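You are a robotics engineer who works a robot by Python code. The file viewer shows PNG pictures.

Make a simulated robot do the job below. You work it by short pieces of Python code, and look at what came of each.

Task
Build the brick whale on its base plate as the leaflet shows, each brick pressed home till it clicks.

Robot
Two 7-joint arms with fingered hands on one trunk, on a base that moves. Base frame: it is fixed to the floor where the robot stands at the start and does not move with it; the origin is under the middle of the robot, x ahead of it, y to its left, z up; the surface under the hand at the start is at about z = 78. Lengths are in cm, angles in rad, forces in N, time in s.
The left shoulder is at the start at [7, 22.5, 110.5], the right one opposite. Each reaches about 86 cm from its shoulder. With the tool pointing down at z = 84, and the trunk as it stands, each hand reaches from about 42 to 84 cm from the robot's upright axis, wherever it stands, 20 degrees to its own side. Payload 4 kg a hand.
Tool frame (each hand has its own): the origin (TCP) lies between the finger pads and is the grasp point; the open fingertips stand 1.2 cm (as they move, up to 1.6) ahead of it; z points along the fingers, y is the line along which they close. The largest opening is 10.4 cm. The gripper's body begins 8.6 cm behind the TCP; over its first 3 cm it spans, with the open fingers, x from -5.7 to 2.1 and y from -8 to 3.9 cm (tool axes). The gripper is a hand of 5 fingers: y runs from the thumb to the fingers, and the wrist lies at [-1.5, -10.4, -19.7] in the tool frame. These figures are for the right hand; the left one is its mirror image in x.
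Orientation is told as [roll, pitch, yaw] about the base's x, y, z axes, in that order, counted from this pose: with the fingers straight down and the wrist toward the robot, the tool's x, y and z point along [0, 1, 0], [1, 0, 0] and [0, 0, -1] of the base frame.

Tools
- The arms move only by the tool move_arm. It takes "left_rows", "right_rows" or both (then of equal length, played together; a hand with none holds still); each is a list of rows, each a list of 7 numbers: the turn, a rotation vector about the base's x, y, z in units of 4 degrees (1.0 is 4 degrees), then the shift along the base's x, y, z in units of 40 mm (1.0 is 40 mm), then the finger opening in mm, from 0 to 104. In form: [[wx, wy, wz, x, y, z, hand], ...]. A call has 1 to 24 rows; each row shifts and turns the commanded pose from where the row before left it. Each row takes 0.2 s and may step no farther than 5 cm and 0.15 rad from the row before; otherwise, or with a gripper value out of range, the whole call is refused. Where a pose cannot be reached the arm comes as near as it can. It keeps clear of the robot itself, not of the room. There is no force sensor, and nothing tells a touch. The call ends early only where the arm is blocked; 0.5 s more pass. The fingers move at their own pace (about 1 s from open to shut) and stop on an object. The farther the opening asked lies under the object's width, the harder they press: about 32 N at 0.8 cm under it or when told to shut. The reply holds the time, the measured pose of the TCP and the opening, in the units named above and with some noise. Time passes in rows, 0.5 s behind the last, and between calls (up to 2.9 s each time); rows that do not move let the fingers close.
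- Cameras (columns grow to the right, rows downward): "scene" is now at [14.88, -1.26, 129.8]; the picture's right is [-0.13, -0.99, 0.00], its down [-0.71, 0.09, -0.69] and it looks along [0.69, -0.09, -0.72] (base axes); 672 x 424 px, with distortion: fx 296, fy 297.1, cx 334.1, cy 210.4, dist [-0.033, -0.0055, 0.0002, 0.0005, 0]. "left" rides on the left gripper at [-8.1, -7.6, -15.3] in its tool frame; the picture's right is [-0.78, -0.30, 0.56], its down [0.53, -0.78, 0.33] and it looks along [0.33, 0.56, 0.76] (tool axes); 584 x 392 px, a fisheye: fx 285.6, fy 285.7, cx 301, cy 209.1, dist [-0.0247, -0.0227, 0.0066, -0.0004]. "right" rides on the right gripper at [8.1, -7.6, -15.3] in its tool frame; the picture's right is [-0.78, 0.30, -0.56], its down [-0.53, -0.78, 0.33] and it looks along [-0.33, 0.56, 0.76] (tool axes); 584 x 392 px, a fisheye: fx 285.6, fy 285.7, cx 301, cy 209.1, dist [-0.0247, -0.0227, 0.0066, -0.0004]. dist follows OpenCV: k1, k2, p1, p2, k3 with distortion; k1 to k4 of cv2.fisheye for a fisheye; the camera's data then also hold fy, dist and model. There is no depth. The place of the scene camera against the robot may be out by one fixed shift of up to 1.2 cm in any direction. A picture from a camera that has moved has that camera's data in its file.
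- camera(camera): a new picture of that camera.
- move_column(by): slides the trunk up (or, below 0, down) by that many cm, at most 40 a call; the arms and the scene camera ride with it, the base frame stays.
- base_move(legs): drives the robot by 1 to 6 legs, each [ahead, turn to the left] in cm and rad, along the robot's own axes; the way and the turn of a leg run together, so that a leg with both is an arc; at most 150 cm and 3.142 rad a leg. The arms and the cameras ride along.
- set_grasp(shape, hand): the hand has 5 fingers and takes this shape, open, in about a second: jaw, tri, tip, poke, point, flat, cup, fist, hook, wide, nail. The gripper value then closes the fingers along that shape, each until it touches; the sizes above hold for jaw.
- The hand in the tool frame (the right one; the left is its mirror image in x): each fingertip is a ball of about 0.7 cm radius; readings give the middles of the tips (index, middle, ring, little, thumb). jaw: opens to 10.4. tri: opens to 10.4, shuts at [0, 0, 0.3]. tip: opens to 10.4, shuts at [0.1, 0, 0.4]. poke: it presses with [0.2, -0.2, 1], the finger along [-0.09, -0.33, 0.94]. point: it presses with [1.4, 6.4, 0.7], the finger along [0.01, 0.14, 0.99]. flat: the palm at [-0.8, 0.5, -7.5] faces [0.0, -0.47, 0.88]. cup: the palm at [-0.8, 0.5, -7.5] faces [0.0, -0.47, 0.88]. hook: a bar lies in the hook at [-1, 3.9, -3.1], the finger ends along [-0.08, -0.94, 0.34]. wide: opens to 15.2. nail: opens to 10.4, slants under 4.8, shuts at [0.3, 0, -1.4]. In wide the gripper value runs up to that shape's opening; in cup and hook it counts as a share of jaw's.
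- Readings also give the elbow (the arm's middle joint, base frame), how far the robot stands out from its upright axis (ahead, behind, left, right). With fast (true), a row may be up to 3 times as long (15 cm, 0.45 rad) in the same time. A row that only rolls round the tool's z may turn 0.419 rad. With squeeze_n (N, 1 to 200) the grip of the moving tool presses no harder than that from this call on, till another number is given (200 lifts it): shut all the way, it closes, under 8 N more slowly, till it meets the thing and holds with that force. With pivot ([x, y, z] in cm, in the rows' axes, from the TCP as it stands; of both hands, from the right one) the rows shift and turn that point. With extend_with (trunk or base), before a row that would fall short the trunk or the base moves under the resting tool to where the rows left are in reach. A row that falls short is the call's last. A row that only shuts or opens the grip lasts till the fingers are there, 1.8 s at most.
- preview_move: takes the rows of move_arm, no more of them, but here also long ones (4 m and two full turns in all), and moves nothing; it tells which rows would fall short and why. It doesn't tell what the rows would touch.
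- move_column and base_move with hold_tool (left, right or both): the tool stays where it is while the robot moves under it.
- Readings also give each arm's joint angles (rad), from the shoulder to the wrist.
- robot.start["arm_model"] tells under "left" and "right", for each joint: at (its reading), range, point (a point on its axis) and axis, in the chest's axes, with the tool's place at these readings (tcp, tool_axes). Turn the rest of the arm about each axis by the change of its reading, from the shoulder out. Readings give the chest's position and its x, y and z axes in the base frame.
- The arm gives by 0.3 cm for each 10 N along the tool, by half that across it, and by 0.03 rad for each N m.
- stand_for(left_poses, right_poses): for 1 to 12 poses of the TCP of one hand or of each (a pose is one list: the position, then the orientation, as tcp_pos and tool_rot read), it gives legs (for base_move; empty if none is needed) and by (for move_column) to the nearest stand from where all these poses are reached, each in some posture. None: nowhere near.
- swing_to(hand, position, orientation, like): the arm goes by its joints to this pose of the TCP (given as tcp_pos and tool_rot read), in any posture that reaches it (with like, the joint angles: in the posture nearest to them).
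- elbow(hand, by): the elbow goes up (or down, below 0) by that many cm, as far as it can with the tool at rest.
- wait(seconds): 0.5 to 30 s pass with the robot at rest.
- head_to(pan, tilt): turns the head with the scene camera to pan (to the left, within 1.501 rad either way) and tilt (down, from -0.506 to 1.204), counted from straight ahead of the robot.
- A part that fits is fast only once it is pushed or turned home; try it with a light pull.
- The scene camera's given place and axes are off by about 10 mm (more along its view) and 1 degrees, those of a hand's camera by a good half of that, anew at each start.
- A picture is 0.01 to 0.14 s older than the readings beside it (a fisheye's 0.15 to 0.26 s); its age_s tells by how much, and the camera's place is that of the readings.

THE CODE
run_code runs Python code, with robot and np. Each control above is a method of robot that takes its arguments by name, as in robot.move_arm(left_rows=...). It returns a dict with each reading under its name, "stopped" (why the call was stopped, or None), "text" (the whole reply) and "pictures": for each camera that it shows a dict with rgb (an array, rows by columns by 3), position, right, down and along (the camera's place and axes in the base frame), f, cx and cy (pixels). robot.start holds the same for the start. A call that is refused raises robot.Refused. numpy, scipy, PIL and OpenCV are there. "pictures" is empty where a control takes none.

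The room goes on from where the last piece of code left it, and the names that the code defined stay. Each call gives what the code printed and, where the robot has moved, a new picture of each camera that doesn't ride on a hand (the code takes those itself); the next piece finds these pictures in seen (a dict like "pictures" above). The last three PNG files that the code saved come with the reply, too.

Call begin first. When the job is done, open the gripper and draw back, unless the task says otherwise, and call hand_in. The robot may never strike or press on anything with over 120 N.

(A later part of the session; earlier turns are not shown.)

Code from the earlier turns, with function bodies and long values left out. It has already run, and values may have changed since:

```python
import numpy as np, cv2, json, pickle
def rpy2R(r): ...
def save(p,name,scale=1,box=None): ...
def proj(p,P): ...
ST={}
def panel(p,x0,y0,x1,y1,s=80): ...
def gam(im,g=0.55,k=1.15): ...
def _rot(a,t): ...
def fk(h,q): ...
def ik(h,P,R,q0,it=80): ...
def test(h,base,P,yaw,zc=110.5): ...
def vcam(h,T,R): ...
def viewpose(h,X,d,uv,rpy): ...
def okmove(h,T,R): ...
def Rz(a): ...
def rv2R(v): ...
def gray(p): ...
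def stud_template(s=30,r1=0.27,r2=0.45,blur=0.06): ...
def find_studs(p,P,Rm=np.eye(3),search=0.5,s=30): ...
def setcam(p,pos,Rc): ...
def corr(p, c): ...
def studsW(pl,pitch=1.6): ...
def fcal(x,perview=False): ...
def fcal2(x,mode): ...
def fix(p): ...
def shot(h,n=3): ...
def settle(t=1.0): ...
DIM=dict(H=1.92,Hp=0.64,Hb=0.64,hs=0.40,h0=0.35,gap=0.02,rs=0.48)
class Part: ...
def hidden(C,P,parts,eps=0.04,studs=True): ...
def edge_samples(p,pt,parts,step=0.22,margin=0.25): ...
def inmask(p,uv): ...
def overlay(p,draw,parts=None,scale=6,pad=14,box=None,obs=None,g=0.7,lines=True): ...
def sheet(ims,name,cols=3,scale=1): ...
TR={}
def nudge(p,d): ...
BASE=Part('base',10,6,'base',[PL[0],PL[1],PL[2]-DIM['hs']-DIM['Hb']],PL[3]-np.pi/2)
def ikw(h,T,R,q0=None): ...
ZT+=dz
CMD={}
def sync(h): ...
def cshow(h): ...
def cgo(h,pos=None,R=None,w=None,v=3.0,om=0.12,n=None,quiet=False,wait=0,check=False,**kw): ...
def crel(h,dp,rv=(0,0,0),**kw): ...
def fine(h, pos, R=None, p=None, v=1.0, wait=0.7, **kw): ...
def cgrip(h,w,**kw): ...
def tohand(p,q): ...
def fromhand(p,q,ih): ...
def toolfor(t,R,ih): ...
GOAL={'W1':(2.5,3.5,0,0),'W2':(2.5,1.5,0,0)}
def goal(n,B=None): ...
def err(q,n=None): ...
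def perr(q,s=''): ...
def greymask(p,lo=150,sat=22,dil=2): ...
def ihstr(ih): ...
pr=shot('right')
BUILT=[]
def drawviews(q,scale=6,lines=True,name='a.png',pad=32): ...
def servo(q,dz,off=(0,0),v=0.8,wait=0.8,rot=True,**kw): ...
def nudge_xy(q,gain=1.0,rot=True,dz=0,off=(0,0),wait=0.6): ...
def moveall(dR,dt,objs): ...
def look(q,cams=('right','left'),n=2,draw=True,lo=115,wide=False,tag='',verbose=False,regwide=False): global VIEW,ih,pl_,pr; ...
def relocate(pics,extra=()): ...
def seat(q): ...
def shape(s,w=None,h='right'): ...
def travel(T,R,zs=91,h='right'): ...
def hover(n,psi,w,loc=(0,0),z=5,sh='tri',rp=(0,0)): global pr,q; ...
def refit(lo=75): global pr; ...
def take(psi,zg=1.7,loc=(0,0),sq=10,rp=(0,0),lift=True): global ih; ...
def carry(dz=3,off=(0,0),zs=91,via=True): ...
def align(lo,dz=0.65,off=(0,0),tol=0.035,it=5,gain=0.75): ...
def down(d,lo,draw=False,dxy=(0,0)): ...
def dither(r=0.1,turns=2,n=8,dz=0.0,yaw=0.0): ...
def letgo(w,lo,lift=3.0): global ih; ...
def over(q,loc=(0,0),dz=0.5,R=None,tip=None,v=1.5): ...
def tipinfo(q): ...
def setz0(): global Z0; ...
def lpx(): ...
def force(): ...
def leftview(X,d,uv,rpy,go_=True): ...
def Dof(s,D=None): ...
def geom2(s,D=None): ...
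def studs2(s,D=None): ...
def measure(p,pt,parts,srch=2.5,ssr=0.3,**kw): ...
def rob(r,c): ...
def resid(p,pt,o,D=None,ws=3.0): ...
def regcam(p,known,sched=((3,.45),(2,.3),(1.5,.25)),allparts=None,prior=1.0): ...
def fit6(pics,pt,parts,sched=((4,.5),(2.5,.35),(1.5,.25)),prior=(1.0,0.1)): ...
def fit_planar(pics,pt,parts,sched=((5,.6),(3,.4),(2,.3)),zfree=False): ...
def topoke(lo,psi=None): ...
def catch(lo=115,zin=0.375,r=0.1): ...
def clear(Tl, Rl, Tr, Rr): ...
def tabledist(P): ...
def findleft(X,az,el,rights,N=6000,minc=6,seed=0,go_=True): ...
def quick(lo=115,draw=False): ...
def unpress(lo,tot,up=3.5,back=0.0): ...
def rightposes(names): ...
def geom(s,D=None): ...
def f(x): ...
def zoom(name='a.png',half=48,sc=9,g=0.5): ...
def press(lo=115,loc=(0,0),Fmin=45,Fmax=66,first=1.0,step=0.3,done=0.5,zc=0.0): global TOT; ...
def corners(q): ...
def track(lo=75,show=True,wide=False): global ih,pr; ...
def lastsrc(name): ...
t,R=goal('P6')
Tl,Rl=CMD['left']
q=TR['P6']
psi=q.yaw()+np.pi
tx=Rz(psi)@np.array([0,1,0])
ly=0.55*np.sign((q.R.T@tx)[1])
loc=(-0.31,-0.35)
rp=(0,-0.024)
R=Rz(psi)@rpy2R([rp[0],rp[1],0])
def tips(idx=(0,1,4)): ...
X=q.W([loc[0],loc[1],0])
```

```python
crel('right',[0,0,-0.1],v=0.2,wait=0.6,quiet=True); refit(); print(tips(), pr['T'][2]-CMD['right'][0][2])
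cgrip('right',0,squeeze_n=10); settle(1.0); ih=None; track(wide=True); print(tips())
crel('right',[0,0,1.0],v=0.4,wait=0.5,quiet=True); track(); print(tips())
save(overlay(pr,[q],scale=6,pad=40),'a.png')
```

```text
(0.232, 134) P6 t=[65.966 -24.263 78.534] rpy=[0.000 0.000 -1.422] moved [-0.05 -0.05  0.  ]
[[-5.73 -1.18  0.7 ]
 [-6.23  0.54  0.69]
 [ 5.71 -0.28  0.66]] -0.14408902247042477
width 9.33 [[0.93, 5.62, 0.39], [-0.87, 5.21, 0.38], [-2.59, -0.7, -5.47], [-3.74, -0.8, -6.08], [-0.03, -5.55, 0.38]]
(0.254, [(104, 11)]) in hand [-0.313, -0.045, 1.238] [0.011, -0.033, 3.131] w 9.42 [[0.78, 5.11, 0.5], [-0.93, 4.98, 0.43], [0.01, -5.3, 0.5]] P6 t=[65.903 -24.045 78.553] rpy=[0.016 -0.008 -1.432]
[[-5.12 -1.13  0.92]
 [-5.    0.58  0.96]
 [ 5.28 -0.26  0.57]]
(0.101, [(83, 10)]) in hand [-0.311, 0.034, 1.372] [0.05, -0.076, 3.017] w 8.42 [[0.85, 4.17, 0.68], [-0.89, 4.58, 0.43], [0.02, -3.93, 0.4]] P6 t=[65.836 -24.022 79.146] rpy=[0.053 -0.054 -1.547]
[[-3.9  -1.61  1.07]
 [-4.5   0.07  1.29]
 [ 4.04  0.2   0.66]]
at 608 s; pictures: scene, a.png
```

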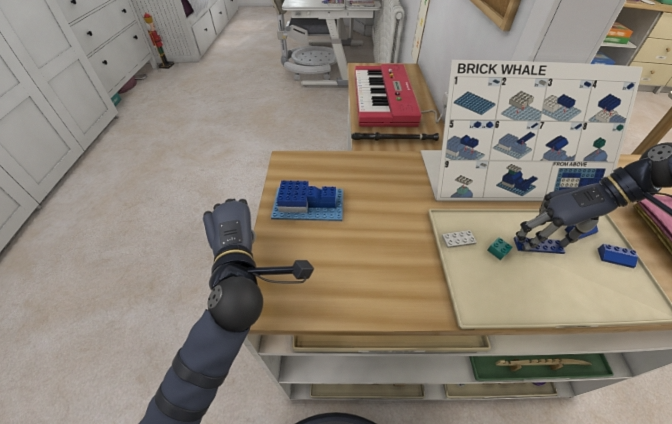

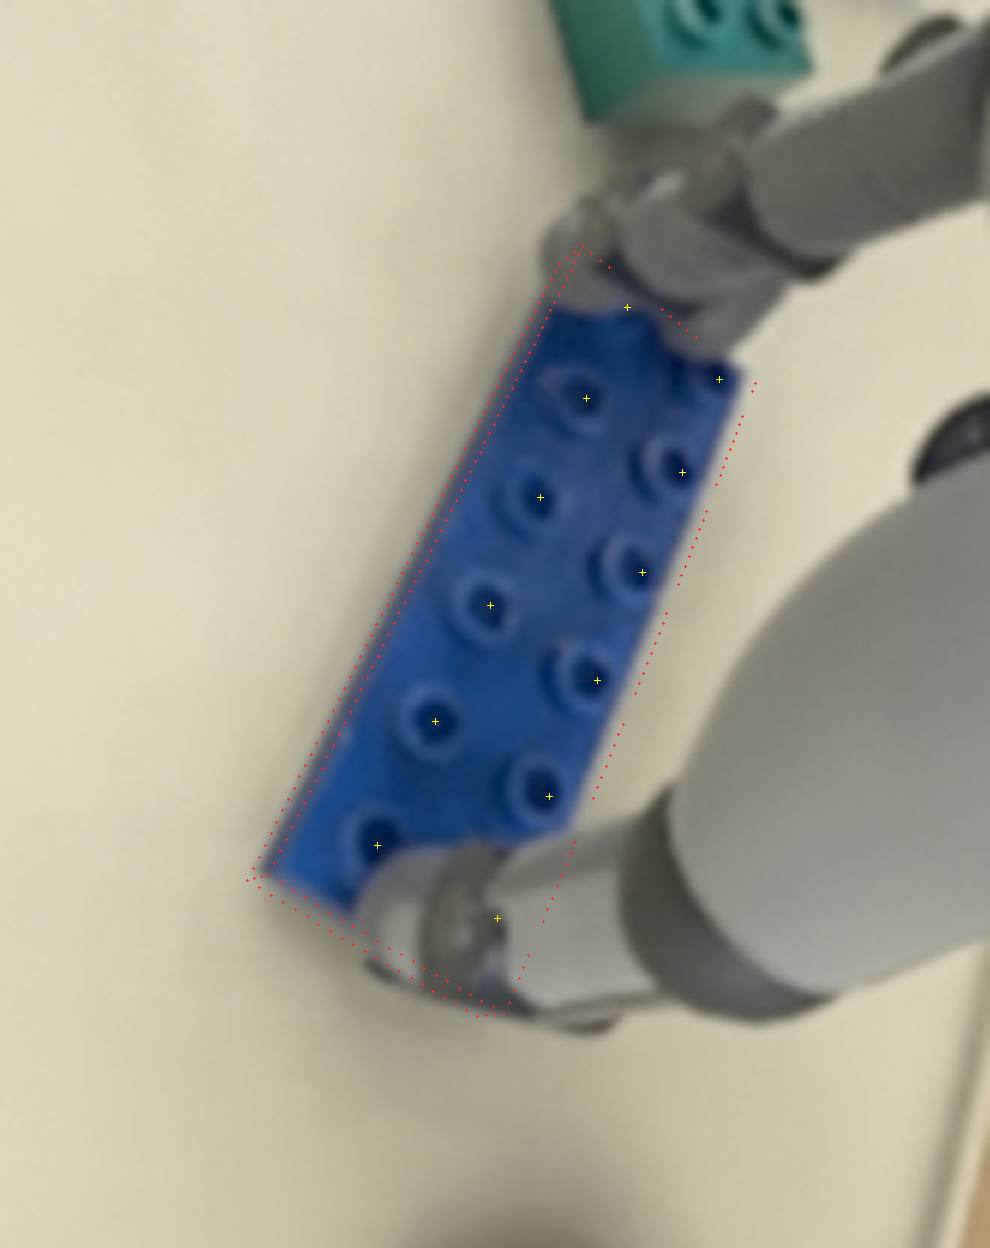

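```python
cgrip('right',104,squeeze_n=200); settle(0.5)
crel('right',[0,0,2.5],v=1.0,wait=0.6,quiet=True)
ih=None
yw=q.yaw(); q.R=Rz(yw); q.t[2]=ZT
pr=shot('right',2); pr['mask']=greymask(pr,75)
print(fit_planar([pr],q,list(TR.values()),((8,.7),(4,.5),(2,.3))),q)
refit()
save(pr['rgb'],'b.png')
```

```text
width 10.0 [[0.79, 5.78, 0.3], [-0.81, 5.92, 0.42], [-2.52, -0.68, -5.64], [-3.54, -0.86, -6.17], [0.03, -5.99, 0.09]]
(0.156, 142) P6 t=[65.915 -23.594 78.534] rpy=[0.000 0.000 -1.526]
(0.153, 140) P6 t=[65.915 -23.594 78.534] rpy=[0.000 0.000 -1.526] moved [0. 0. 0.]
at 611 s; pictures: scene, a.png, b.png
```

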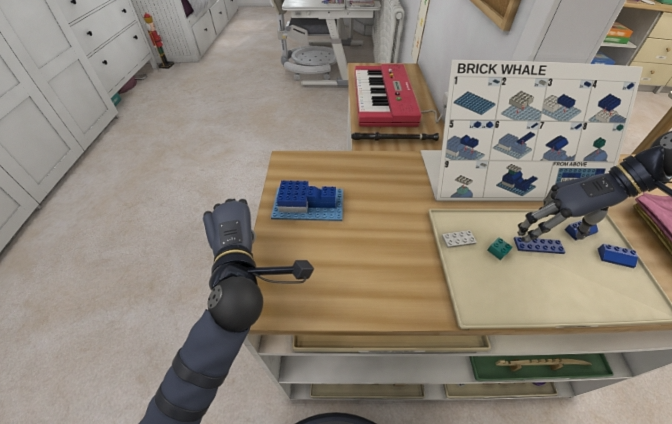

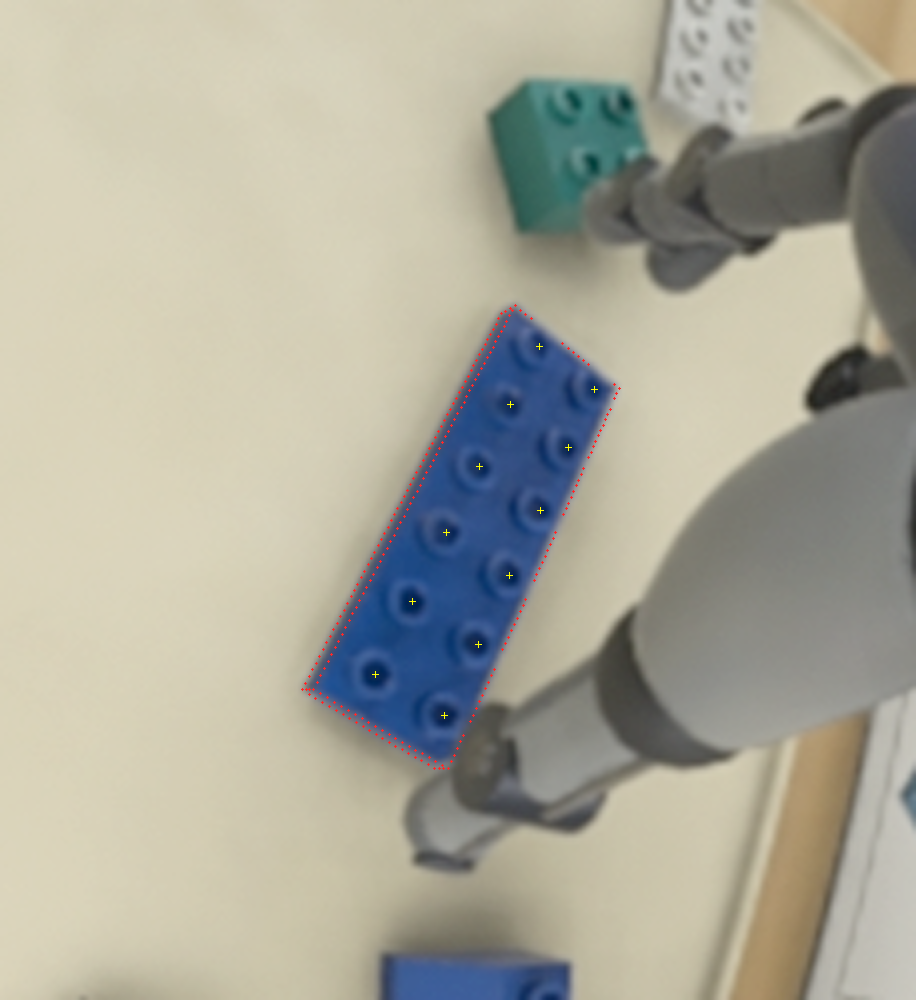

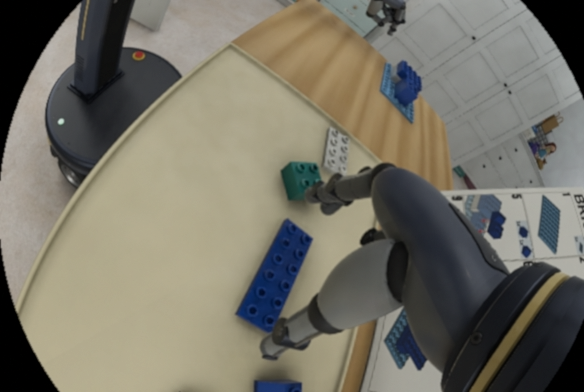

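```python
psi=q.yaw()+np.pi
loc=(-0.15,-0.3); rp=(0,-0.024); R=Rz(psi)@rpy2R([rp[0],rp[1],0])
print(ST['right_fingertips'])
X=q.W([loc[0],loc[1],0]); fine('right',[X[0],X[1],ZT+2.2],R,pr,quiet=True,v=1.0); refit(); print(tips())
X=q.W([loc[0],loc[1],0]); fine('right',[X[0],X[1],ZT+1.2],R,pr,quiet=True,v=0.5); refit(); print(tips(), pr['T'][2]-CMD['right'][0][2])
setz0()
for k in range(8):
    crel('right',[0,0,-0.12],v=0.2,wait=0.5,quiet=True); pr=shot('right',3)
    print(round(pr['T'][2]-ZT,2),'F %.1f'%force(),tips()[:,2],[ST['right_fingertips'][k] for k in(0,1,4)])
    if force()>5: break
refit()
```

```text
[[0.79, 5.78, 0.3], [-0.81, 5.92, 0.42], [-2.63, -0.73, -5.54], [-3.54, -0.86, -6.17], [0.03, -5.99, 0.09]]
(0.172, 146) P6 t=[65.966 -23.677 78.534] rpy=[0.000 0.000 -1.524] moved [ 0.05 -0.08  0.  ]
[[-5.93 -0.95  1.98]
 [-6.08  0.65  1.86]
 [ 5.84 -0.19  1.95]]
(0.176, 128) P6 t=[66.014 -23.657 78.534] rpy=[0.000 0.000 -1.522] moved [0.05 0.02 0.  ]
[[-5.88 -1.2   1.16]
 [-6.02  0.4   1.05]
 [ 5.89 -0.46  1.02]] -0.14635686775983459
1.12 F -1.7 [0.99 0.88 0.84] [[0.79, 5.78, 0.3], [-0.81, 5.92, 0.42], [0.03, -5.99, 0.09]]
0.96 F -2.8 [0.84 0.73 0.69] [[0.79, 5.78, 0.3], [-0.81, 5.92, 0.42], [0.03, -5.99, 0.09]]
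0.93 F -0.0 [0.8  0.69 0.65] [[0.79, 5.78, 0.3], [-0.81, 5.92, 0.42], [0.03, -5.99, 0.09]]
0.84 F 1.1 [0.7  0.59 0.58] [[0.79, 5.78, 0.3], [-0.81, 5.92, 0.42], [0.03, -5.99, 0.09]]
0.76 F 2.4 [0.63 0.56 0.59] [[0.79, 5.78, 0.3], [-0.88, 5.93, 0.38], [0.0, -6.35, -0.02]]
0.83 F 8.8 [0.7  0.65 0.54] [[0.79, 5.78, 0.3], [-0.93, 5.96, 0.37], [-0.04, -6.01, 0.11]]
(0.259, 132) P6 t=[66.016 -23.676 78.534] rpy=[0.000 0.000 -1.521] moved [ 0.   -0.02  0.  ]
at 621 s; pictures: scene, a.png
```

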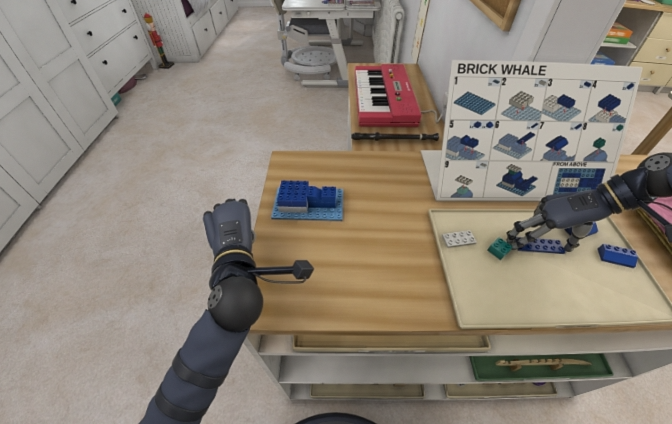

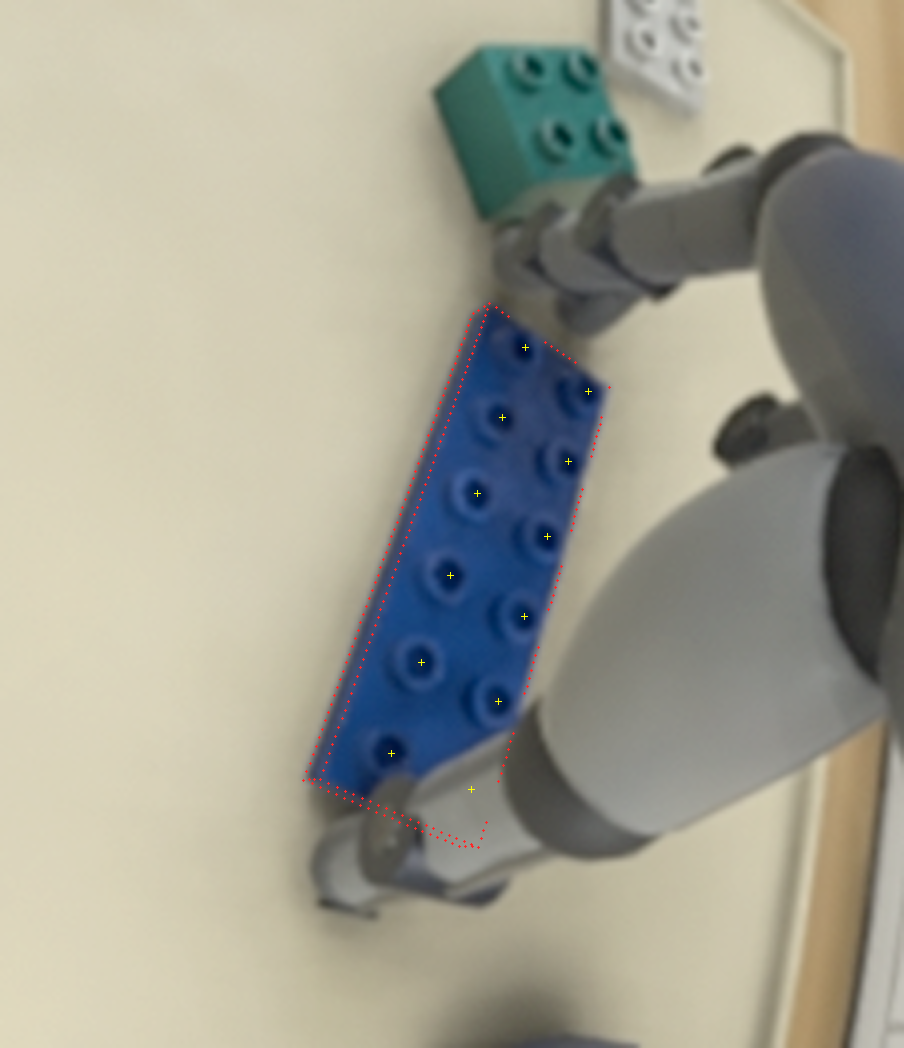

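```python
crel('right',[0,0,2.0],v=0.6,wait=0.5,quiet=True)
for w in (100,96,92,88,84,104):
    cgrip('right',w,squeeze_n=200); settle(0.5); print('   ',w,ST['right_width'],[ST['right_fingertips'][k] for k in(0,1,4)])
refit()
```

```text
width 9.8 [[0.84, 5.57, 0.39], [-0.85, 5.73, 0.39], [-2.63, -0.73, -5.54], [-3.54, -0.86, -6.17], [-0.05, -5.97, 0.16]]
    100 9.79 [[0.77, 5.5, 0.37], [-0.85, 5.73, 0.39], [0.03, -5.79, 0.18]]
width 9.73 [[0.89, 5.17, 0.53], [-0.88, 5.38, 0.38], [-2.63, -0.73, -5.54], [-3.54, -0.86, -6.17], [-0.02, -5.59, 0.29]]
    96 9.6 [[0.88, 5.49, 0.39], [-0.88, 5.38, 0.38], [-0.02, -5.59, 0.29]]
width 9.1 [[0.92, 5.3, 0.38], [-0.88, 5.21, 0.48], [-2.63, -0.73, -5.54], [-3.54, -0.86, -6.17], [0.04, -5.32, 0.27]]
    92 9.07 [[0.92, 5.3, 0.38], [-0.88, 5.21, 0.48], [0.04, -5.32, 0.27]]
width 8.81 [[0.94, 5.07, 0.4], [-0.9, 5.12, 0.4], [-2.47, -0.67, -5.56], [-3.54, -0.86, -6.17], [-0.03, -5.19, 0.33]]
    88 8.82 [[0.94, 5.07, 0.4], [-0.9, 5.12, 0.4], [-0.03, -5.19, 0.33]]
width 8.42 [[0.91, 4.97, 0.43], [-0.86, 4.98, 0.41], [-2.45, -0.75, -5.46], [-3.54, -0.86, -6.17], [0.01, -4.89, 0.26]]
    84 8.4 [[0.91, 4.97, 0.43], [-0.86, 4.98, 0.41], [-0.01, -4.99, 0.28]]
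width 9.6 [[0.84, 5.91, 0.27], [-0.92, 5.97, 0.34], [-2.45, -0.75, -5.46], [-3.54, -0.86, -6.17], [-0.02, -5.87, 0.09]]
    104 9.6 [[0.84, 5.91, 0.27], [-0.92, 5.97, 0.34], [-0.02, -5.87, 0.09]]
(0.187, 142) P6 t=[66.083 -23.531 78.534] rpy=[0.000 0.000 -1.528] moved [0.07 0.14 0.  ]
at 637 s; pictures: scene, a.png
```

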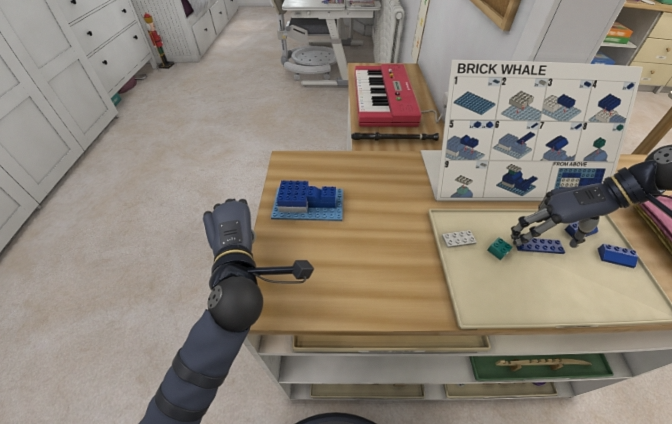

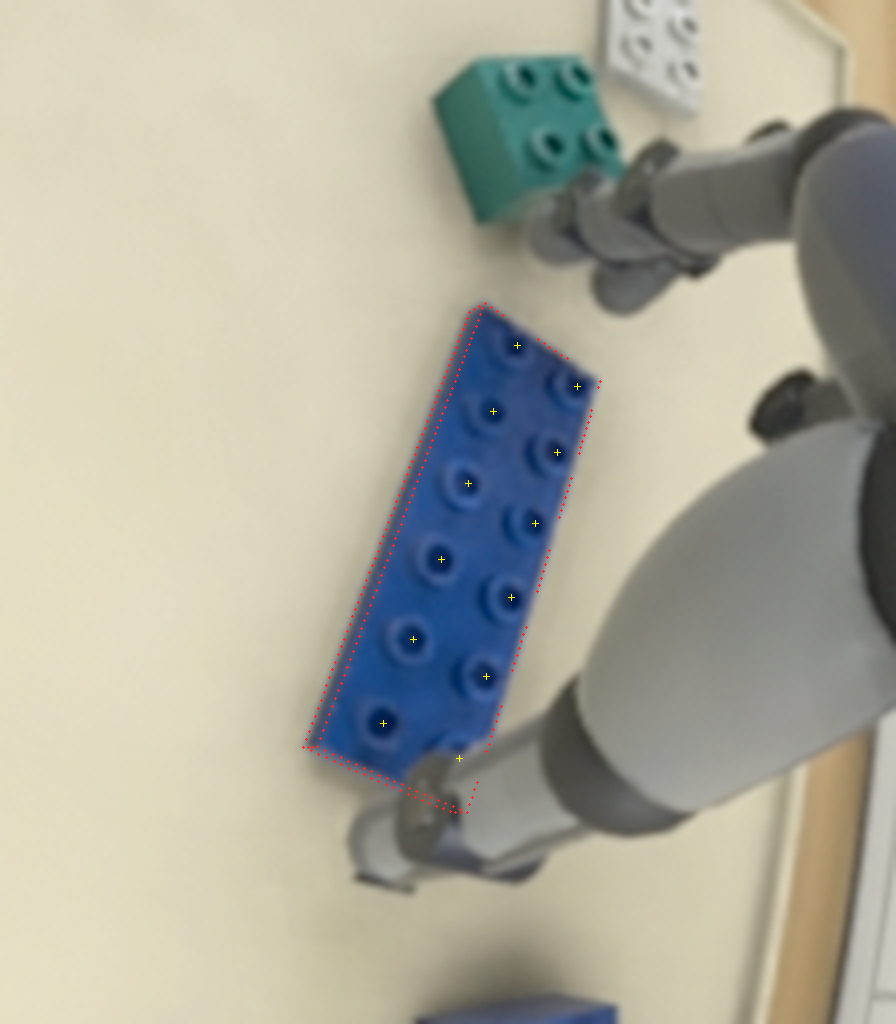

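```python
psi=q.yaw()+np.pi
loc=(-0.0,-0.3); rp=(0,-0.012); R=Rz(psi)@rpy2R([rp[0],rp[1],0])
X=q.W([loc[0],loc[1],0]); fine('right',[X[0],X[1],ZT+1.5],R,pr,quiet=True,v=0.6); refit(); print(tips())
setz0()
X=q.W([loc[0],loc[1],0]); fine('right',[X[0],X[1],ZT+0.86],R,pr,quiet=True,v=0.3); refit(); print(tips(), force())
cgrip('right',86,squeeze_n=4); settle(1.0); ih=None; refit(); print(tips(),force(),ST['right_width'])
settle(1.0); refit(); print(tips(),force(),ST['right_width'])
```

```text
(0.187, 144) P6 t=[65.974 -23.571 78.534] rpy=[0.000 0.000 -1.524] moved [-0.11 -0.04  0.  ]
[[-6.03 -1.04  1.39]
 [-6.08  0.72  1.31]
 [ 5.75 -0.27  1.46]]
(0.205, 131) P6 t=[66.005 -23.487 78.534] rpy=[0.000 0.000 -1.525] moved [0.03 0.08 0.  ]
[[-5.91 -1.13  0.76]
 [-5.97  0.63  0.69]
 [ 5.87 -0.28  0.79]] 3.072876146263563
width 8.98 [[0.88, 5.15, 0.42], [-0.92, 5.26, 0.38], [-2.48, -0.69, -6.01], [-3.64, -0.74, -6.56], [-0.03, -5.43, 0.21]]
(0.215, 139) P6 t=[65.987 -23.619 78.534] rpy=[0.000 0.000 -1.516] moved [-0.02 -0.13  0.  ]
[[-5.27 -1.14  0.71]
 [-5.28  0.67  0.71]
 [ 5.4  -0.31  0.75]] 5.554574688078636 8.92
(0.222, 138) P6 t=[65.988 -23.618 78.534] rpy=[0.000 0.000 -1.516] moved [0. 0. 0.]
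[[-5.27 -1.14  0.71]
 [-5.28  0.67  0.71]
 [ 5.4  -0.32  0.75]] 5.552379853350923 8.92
at 647 s; pictures: scene, a.png
```

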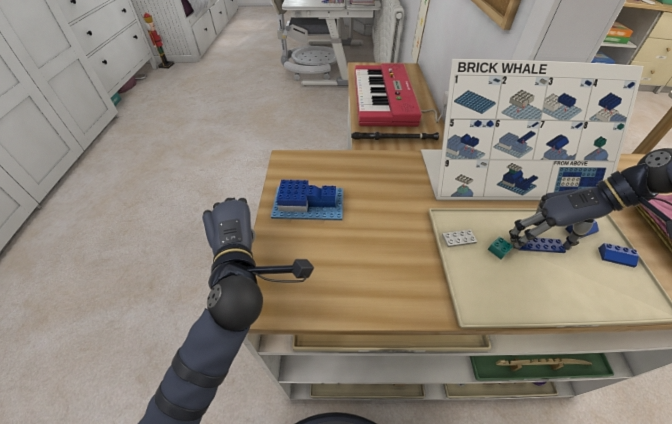

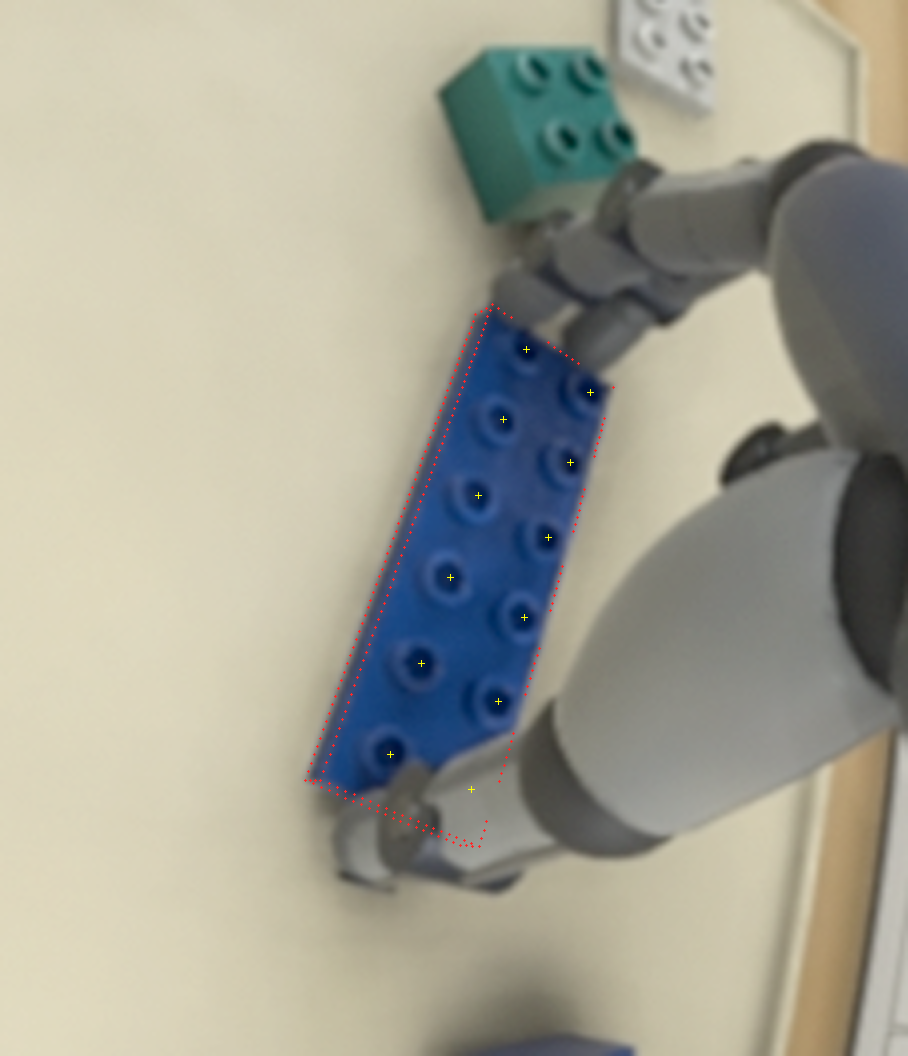

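```python
ih=tohand(pr,q); print(ihstr(ih))
crel('right',[0,0,0.8],v=0.3,wait=0.5,quiet=True); track(wide=True); print(tips())
settle(2.0); track(); print(tips())
save(overlay(pr,[q],scale=6,pad=40),'a.png')
```

```text
in hand [-0.296, -0.036, 1.026] [0.0, -0.012, -3.132]
(0.159, [(108, 11)]) in hand [-0.101, -0.231, 1.271] [0.036, -0.058, 3.096] w 8.31 [[0.89, 4.83, 0.4], [-0.9, 4.93, 0.46], [0.04, -4.77, 0.24]] P6 t=[65.949 -23.802 78.913] rpy=[0.035 -0.046 -1.571]
[[-4.95 -1.18  1.2 ]
 [-5.14  0.61  1.09]
 [ 4.59  0.09  0.76]]
(0.172, [(109, 11)]) in hand [-0.167, -0.175, 1.409] [0.038, -0.045, 3.099] w 8.31 [[0.89, 4.83, 0.4], [-0.9, 4.93, 0.46], [0.04, -4.77, 0.24]] P6 t=[66.007 -23.742 78.770] rpy=[0.037 -0.032 -1.568]
[[-4.91 -1.22  1.28]
 [-5.08  0.56  1.16]
 [ 4.65  0.03  0.96]]
at 651 s; pictures: scene, a.png
```

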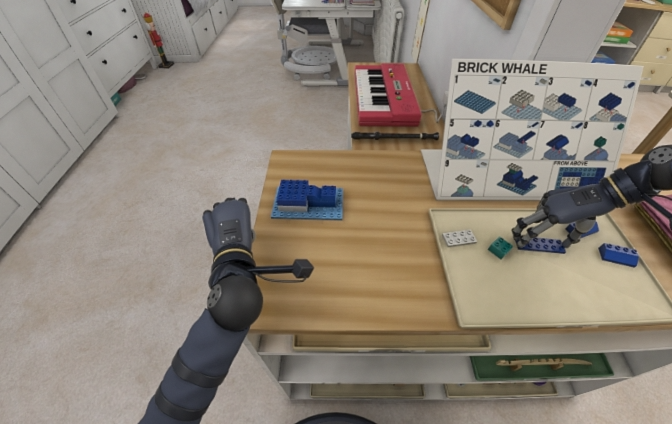

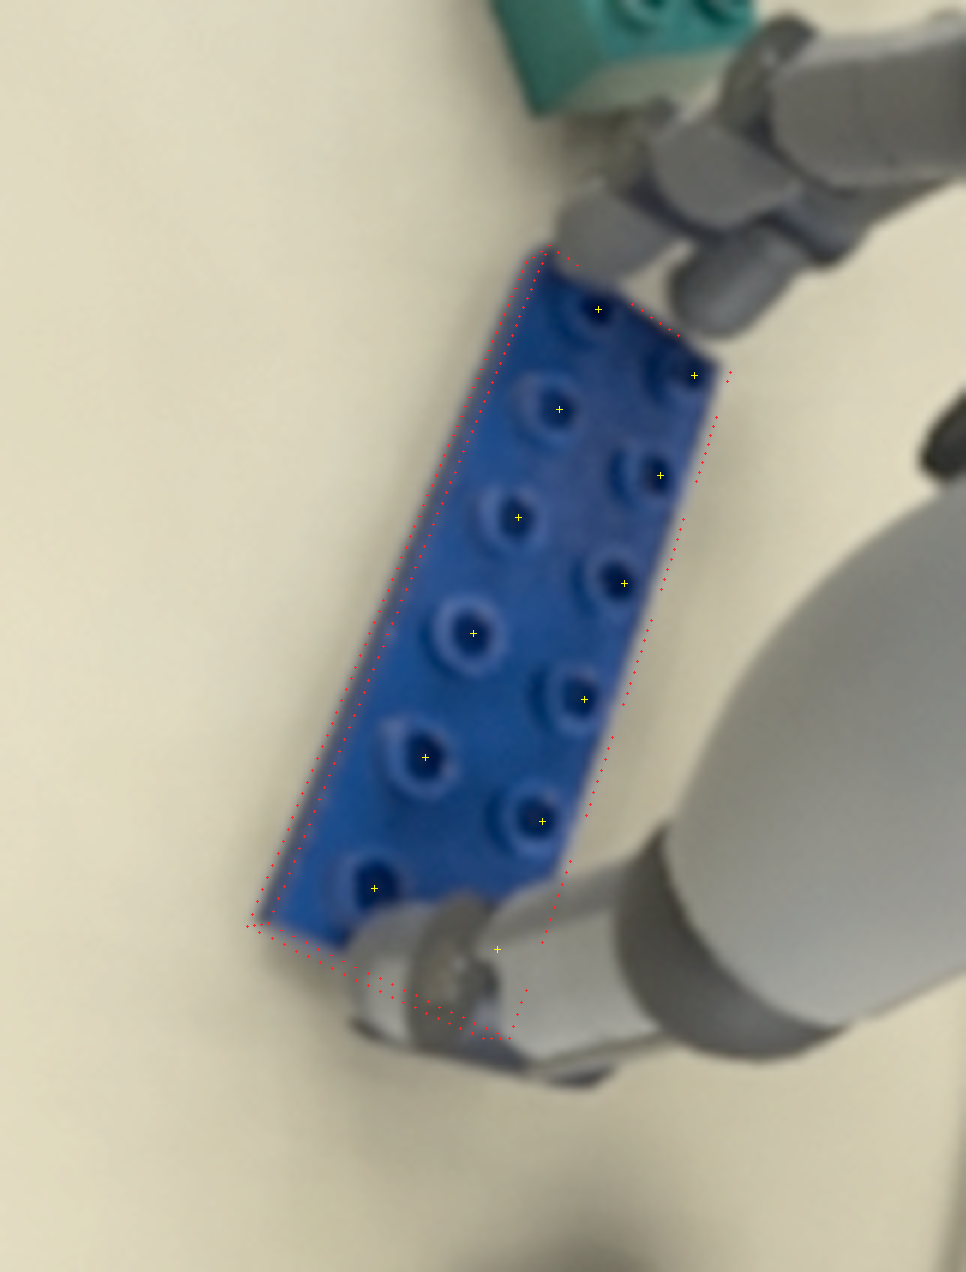

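```python
cgrip('right',104,squeeze_n=200); settle(0.5)
crel('right',[0,0,2.5],v=1.0,wait=0.6,quiet=True)
ih=None
def flatfit():
    global pr
    yw=q.yaw(); q.R=Rz(yw); q.t[2]=ZT
    pr=shot('right',2); pr['mask']=greymask(pr,75)
    print(fit_planar([pr],q,list(TR.values()),((8,.7),(4,.5),(2,.3))),q)
    refit()
flatfit()
psi=q.yaw()+np.pi/2
tx=q.R.T@Rz(psi)@np.array([0,1,0]); print(psi,tx)
loc=(-3.1*np.sign(tx[0]),0)
crel('right',[0,0,3],v=1.5,quiet=True)
hover('P6',psi,46,loc=loc,z=3,sh='tri'); print(tips())
```

```text
width 9.87 [[0.89, 5.81, 0.29], [-0.84, 5.88, 0.35], [-2.5, -0.68, -5.55], [-3.57, -0.73, -6.19], [-0.03, -6.01, 0.25]]
(0.118, 140) P6 t=[66.034 -23.797 78.534] rpy=[0.000 0.000 -1.555]
(0.122, 137) P6 t=[66.034 -23.797 78.534] rpy=[0.000 0.000 -1.555] moved [0. 0. 0.]
0.015826031829295983 [-1.  0.  0.]
width 4.45 [[0.84, 2.97, 0.43], [-0.88, 2.92, 0.39], [-2.5, -0.68, -5.55], [-3.62, -0.87, -6.24], [0.01, -2.86, 0.3]]
right at [ 66.47 -26.82  81.5 ] [0.01, -0.003, 0.021] | off cmd [ 0.39  0.08 -0.03] [0.01, -0.003, 0.005] w 4.56 q [1.3, 1.5, -1.6, 1.9, 1.0, -0.8, 0.7]
(0.078, 145) P6 t=[65.985 -23.646 78.534] rpy=[0.000 0.000 -1.551] moved [-0.05  0.15  0.  ]
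[[ 2.44  3.35  2.51]
 [ 4.16  3.36  2.53]
 [ 3.35 -2.74  2.64]]
at 667 s; pictures: scene, a.png
```

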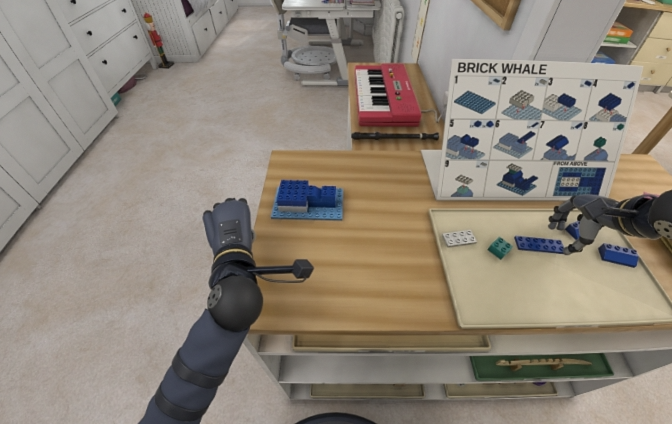

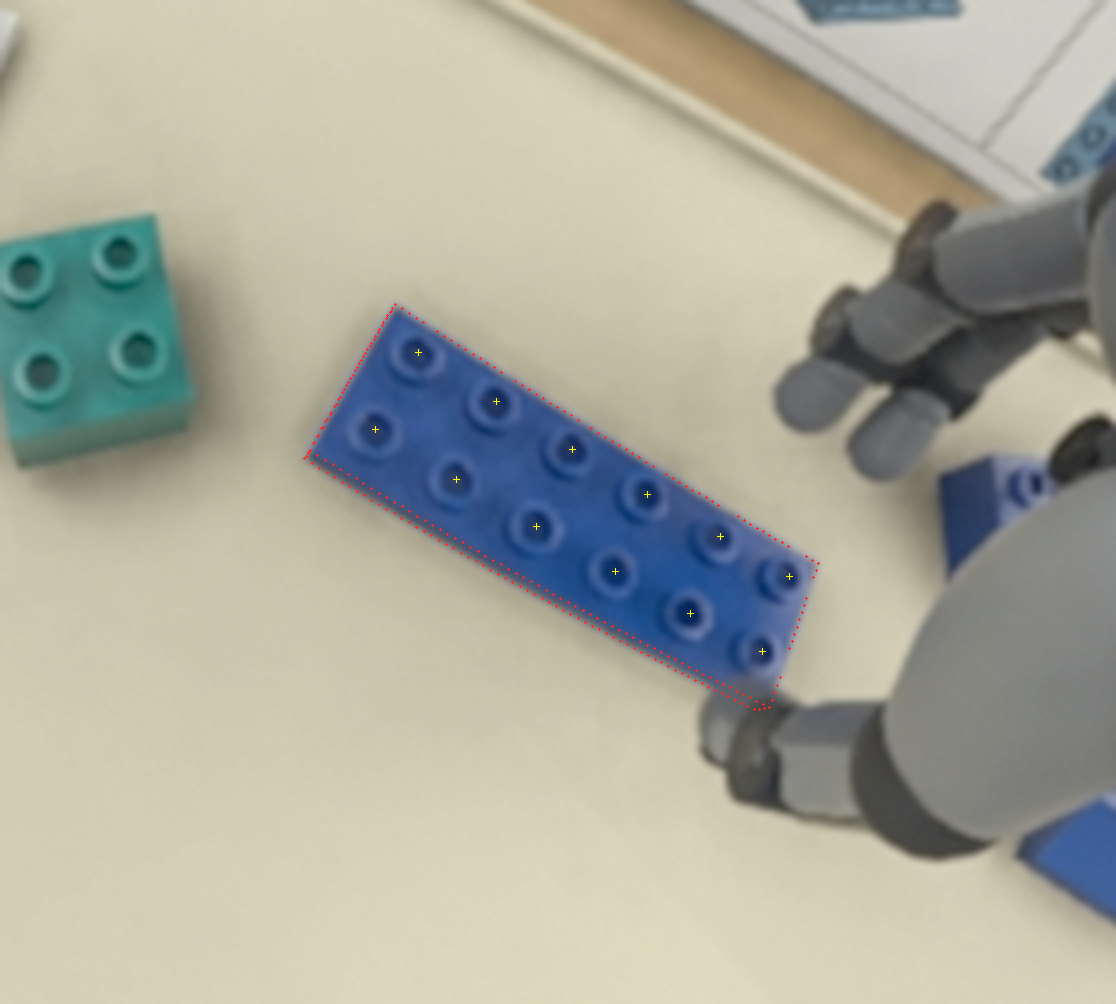

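```python
psi=q.yaw()+np.pi/2; rp=(0,-0.022); R=Rz(psi)@rpy2R([rp[0],rp[1],0])
X=q.W([loc[0],loc[1],0]); fine('right',[X[0],X[1],ZT+1.6],R,pr,quiet=True,v=0.6); refit(); print(tips())
X=q.W([loc[0],loc[1],0]); fine('right',[X[0],X[1],ZT+1.25],R,pr,quiet=True,v=0.3); pr=shot('right',3); setz0(); print(tips())
for k in range(8):
    crel('right',[0,0,-0.1],v=0.2,wait=0.5,quiet=True); pr=shot('right',3)
    print(round(pr['T'][2]-ZT,2),'F %.1f'%force(),tips()[:,2])
    if force()>3.5: break
refit()
cgrip('right',20,squeeze_n=5); settle(1.0); ih=None; refit(); print(tips(),force(),ST['right_width'])
ih=tohand(pr,q); print(ihstr(ih))
crel('right',[0,0,0.9],v=0.3,wait=0.5,quiet=True); track(wide=True); print(tips())
settle(1.0); track(); print(tips())
save(overlay(pr,[q],scale=6,pad=40),'a.png')
```

```text
(0.082, 173) P6 t=[65.984 -23.638 78.534] rpy=[0.000 0.000 -1.551] moved [-0.    0.01  0.  ]
[[ 2.18  2.81  1.34]
 [ 3.9   2.82  1.38]
 [ 3.09 -3.28  1.38]]
[[ 2.18  3.08  0.96]
 [ 3.9   3.09  0.99]
 [ 3.06 -3.01  0.96]]
1.12 F -3.2 [0.76 0.79 0.77]
1.09 F -0.8 [0.73 0.76 0.74]
1.15 F 4.5 [0.79 0.81 0.8 ]
(0.125, 172) P6 t=[65.989 -23.640 78.534] rpy=[0.000 0.000 -1.551] moved [ 0. -0.  0.]
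width 2.65 [[0.79, 1.75, 0.4], [-0.9, 1.93, 0.33], [-2.39, -0.69, -6.24], [-3.66, -0.82, -6.71], [0.05, -2.2, 0.24]]
(0.116, 138) P6 t=[65.953 -23.575 78.534] rpy=[0.000 0.000 -1.562] moved [-0.04  0.06  0.  ]
[[ 2.22  1.88  0.83]
 [ 3.9   2.07  0.9 ]
 [ 2.99 -2.07  0.89]] 5.787123937159322 2.59
in hand [3.02, -0.13, 1.19] [-0.025, -0.002, -1.579]
(0.18, [(119, 11)]) in hand [3.236, -0.195, 1.669] [-0.021, 0.017, -1.58] w 1.94 [[0.95, 1.5, 0.34], [-0.91, 1.54, 0.3], [0.03, -1.42, 0.21]] P6 t=[65.812 -23.470 78.604] rpy=[0.004 0.019 -1.563]
[[ 2.25  1.69  1.4 ]
 [ 4.11  1.74  1.48]
 [ 3.19 -1.23  1.49]]
(0.133, [(120, 11)]) in hand [3.198, -0.152, 1.733] [-0.016, 0.008, -1.585] w 1.95 [[0.91, 1.66, 0.37], [-0.91, 1.73, 0.4], [-0.03, -1.74, 0.34]] P6 t=[65.847 -23.502 78.521] rpy=[0.008 0.010 -1.567]
[[ 2.25  1.82  1.41]
 [ 4.07  1.92  1.39]
 [ 3.24 -1.56  1.39]]
at 678 s; pictures: scene, a.png
```

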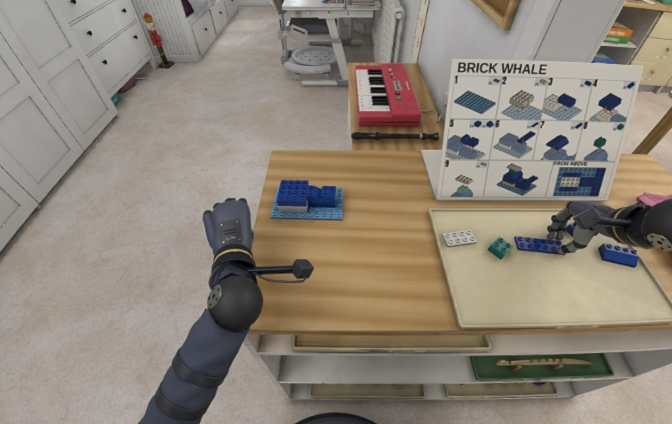

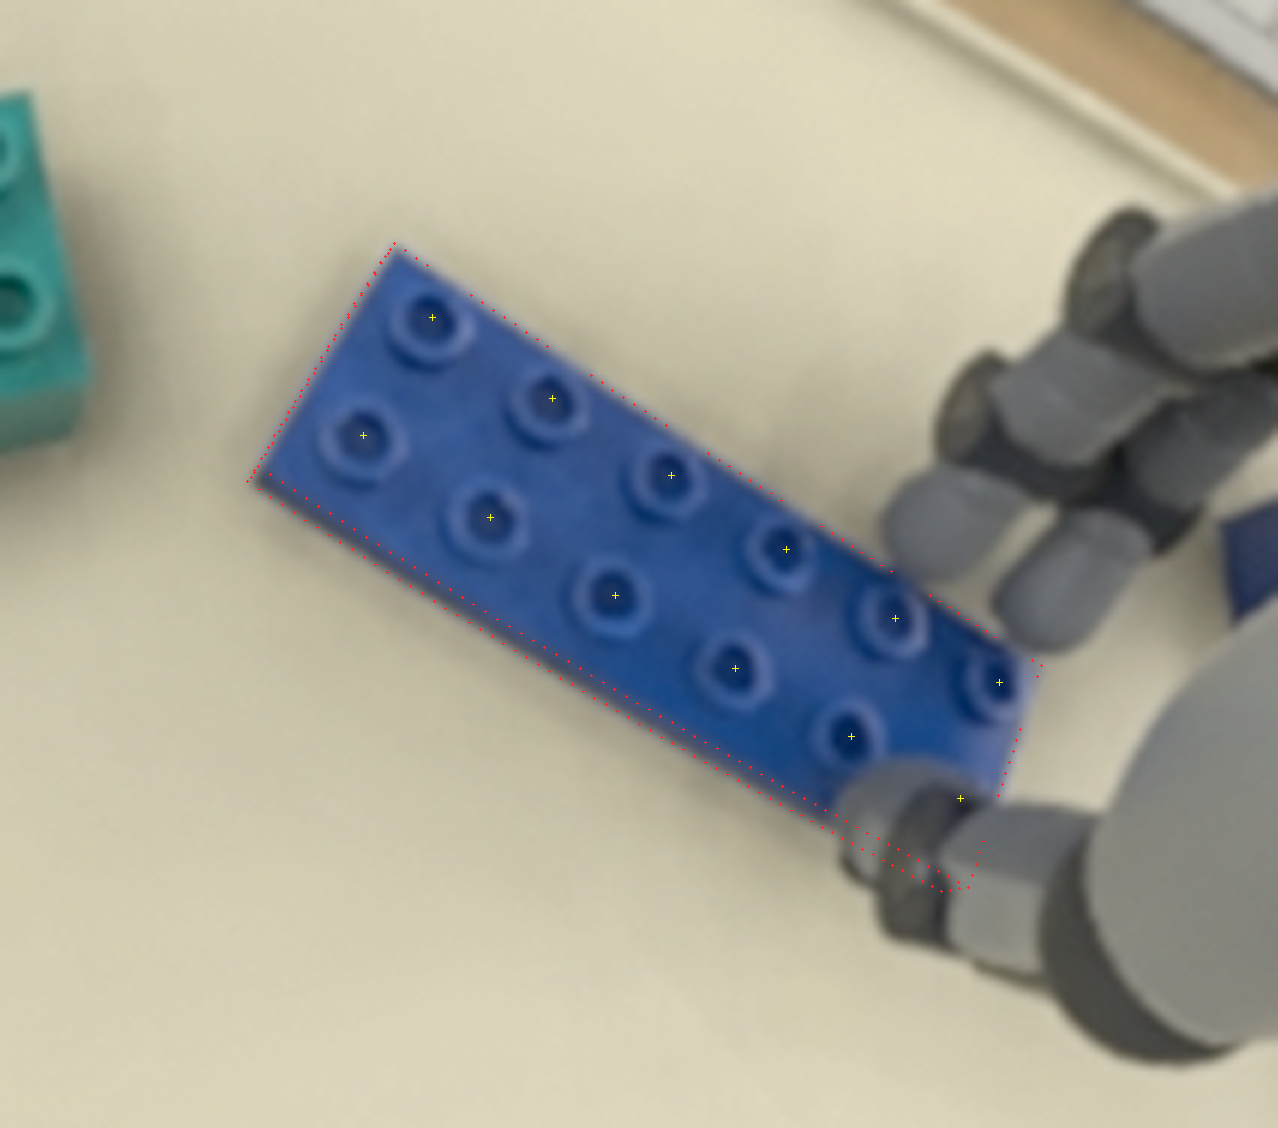

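```python
cgrip('right',46,squeeze_n=200); settle(0.5)
crel('right',[0,0,2.5],v=1.0,wait=0.6,quiet=True); ih=None
shape('nail',42); settle(0.5)
for w in (48,32,25,42):
    cgrip('right',w,squeeze_n=200); settle(0.5); print('   ',w,ST['right_width'],[ST['right_fingertips'][k] for k in(0,1,4)])
flatfit()
u=proj(pr,pr['T']+pr['R']@np.array([0,0,-1.0]))[0].astype(int)
save(overlay(pr,[q],scale=7,box=(u[0]-90,u[1]-80,u[0]+70,u[1]+80),lines=False),'b.png')
```

```text
width 4.31 [[0.8, 3.03, 0.41], [-0.86, 2.98, 0.39], [-2.45, -0.69, -5.49], [-3.58, -0.77, -6.11], [-0.04, -3.13, 0.29]]
width 4.3 [[0.18, 2.81, -1.37], [-0.94, -0.36, -4.8], [-2.45, -0.69, -5.49], [-3.66, -0.77, -6.24], [0.12, -2.88, -1.43]]
width 4.84 [[0.14, 3.07, -1.39], [-0.94, -0.36, -4.8], [-2.45, -0.69, -5.49], [-3.66, -0.77, -6.24], [0.08, -3.23, -1.37]]
    48 4.84 [[0.14, 3.07, -1.39], [-0.94, -0.36, -4.8], [0.08, -3.23, -1.37]]
width 2.95 [[0.21, 1.98, -1.33], [-0.94, -0.4, -4.75], [-2.46, -0.73, -5.59], [-3.62, -0.9, -6.19], [0.27, -2.12, -1.51]]
    32 3.09 [[0.21, 2.38, -1.42], [-0.92, -0.35, -4.8], [0.23, -2.4, -1.57]]
width 2.21 [[0.3, 1.6, -1.51], [-0.92, -0.43, -4.93], [-2.48, -0.77, -5.69], [-3.6, -0.81, -6.21], [0.32, -1.72, -1.65]]
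    25 2.5 [[0.23, 2.02, -1.44], [-0.82, -0.44, -4.72], [0.19, -2.05, -1.54]]
width 4.14 [[0.04, 2.83, -1.29], [-0.82, -0.44, -4.72], [-2.52, -0.76, -5.6], [-3.74, -0.82, -6.24], [0.1, -2.92, -1.54]]
    42 4.14 [[0.04, 2.83, -1.29], [-0.82, -0.44, -4.72], [0.1, -2.92, -1.54]]
(0.109, 165) P6 t=[65.820 -23.608 78.534] rpy=[0.000 0.000 -1.569]
(0.109, 167) P6 t=[65.819 -23.609 78.534] rpy=[0.000 0.000 -1.569] moved [-0. -0.  0.]
at 690 s; pictures: scene, a.png, b.png
```

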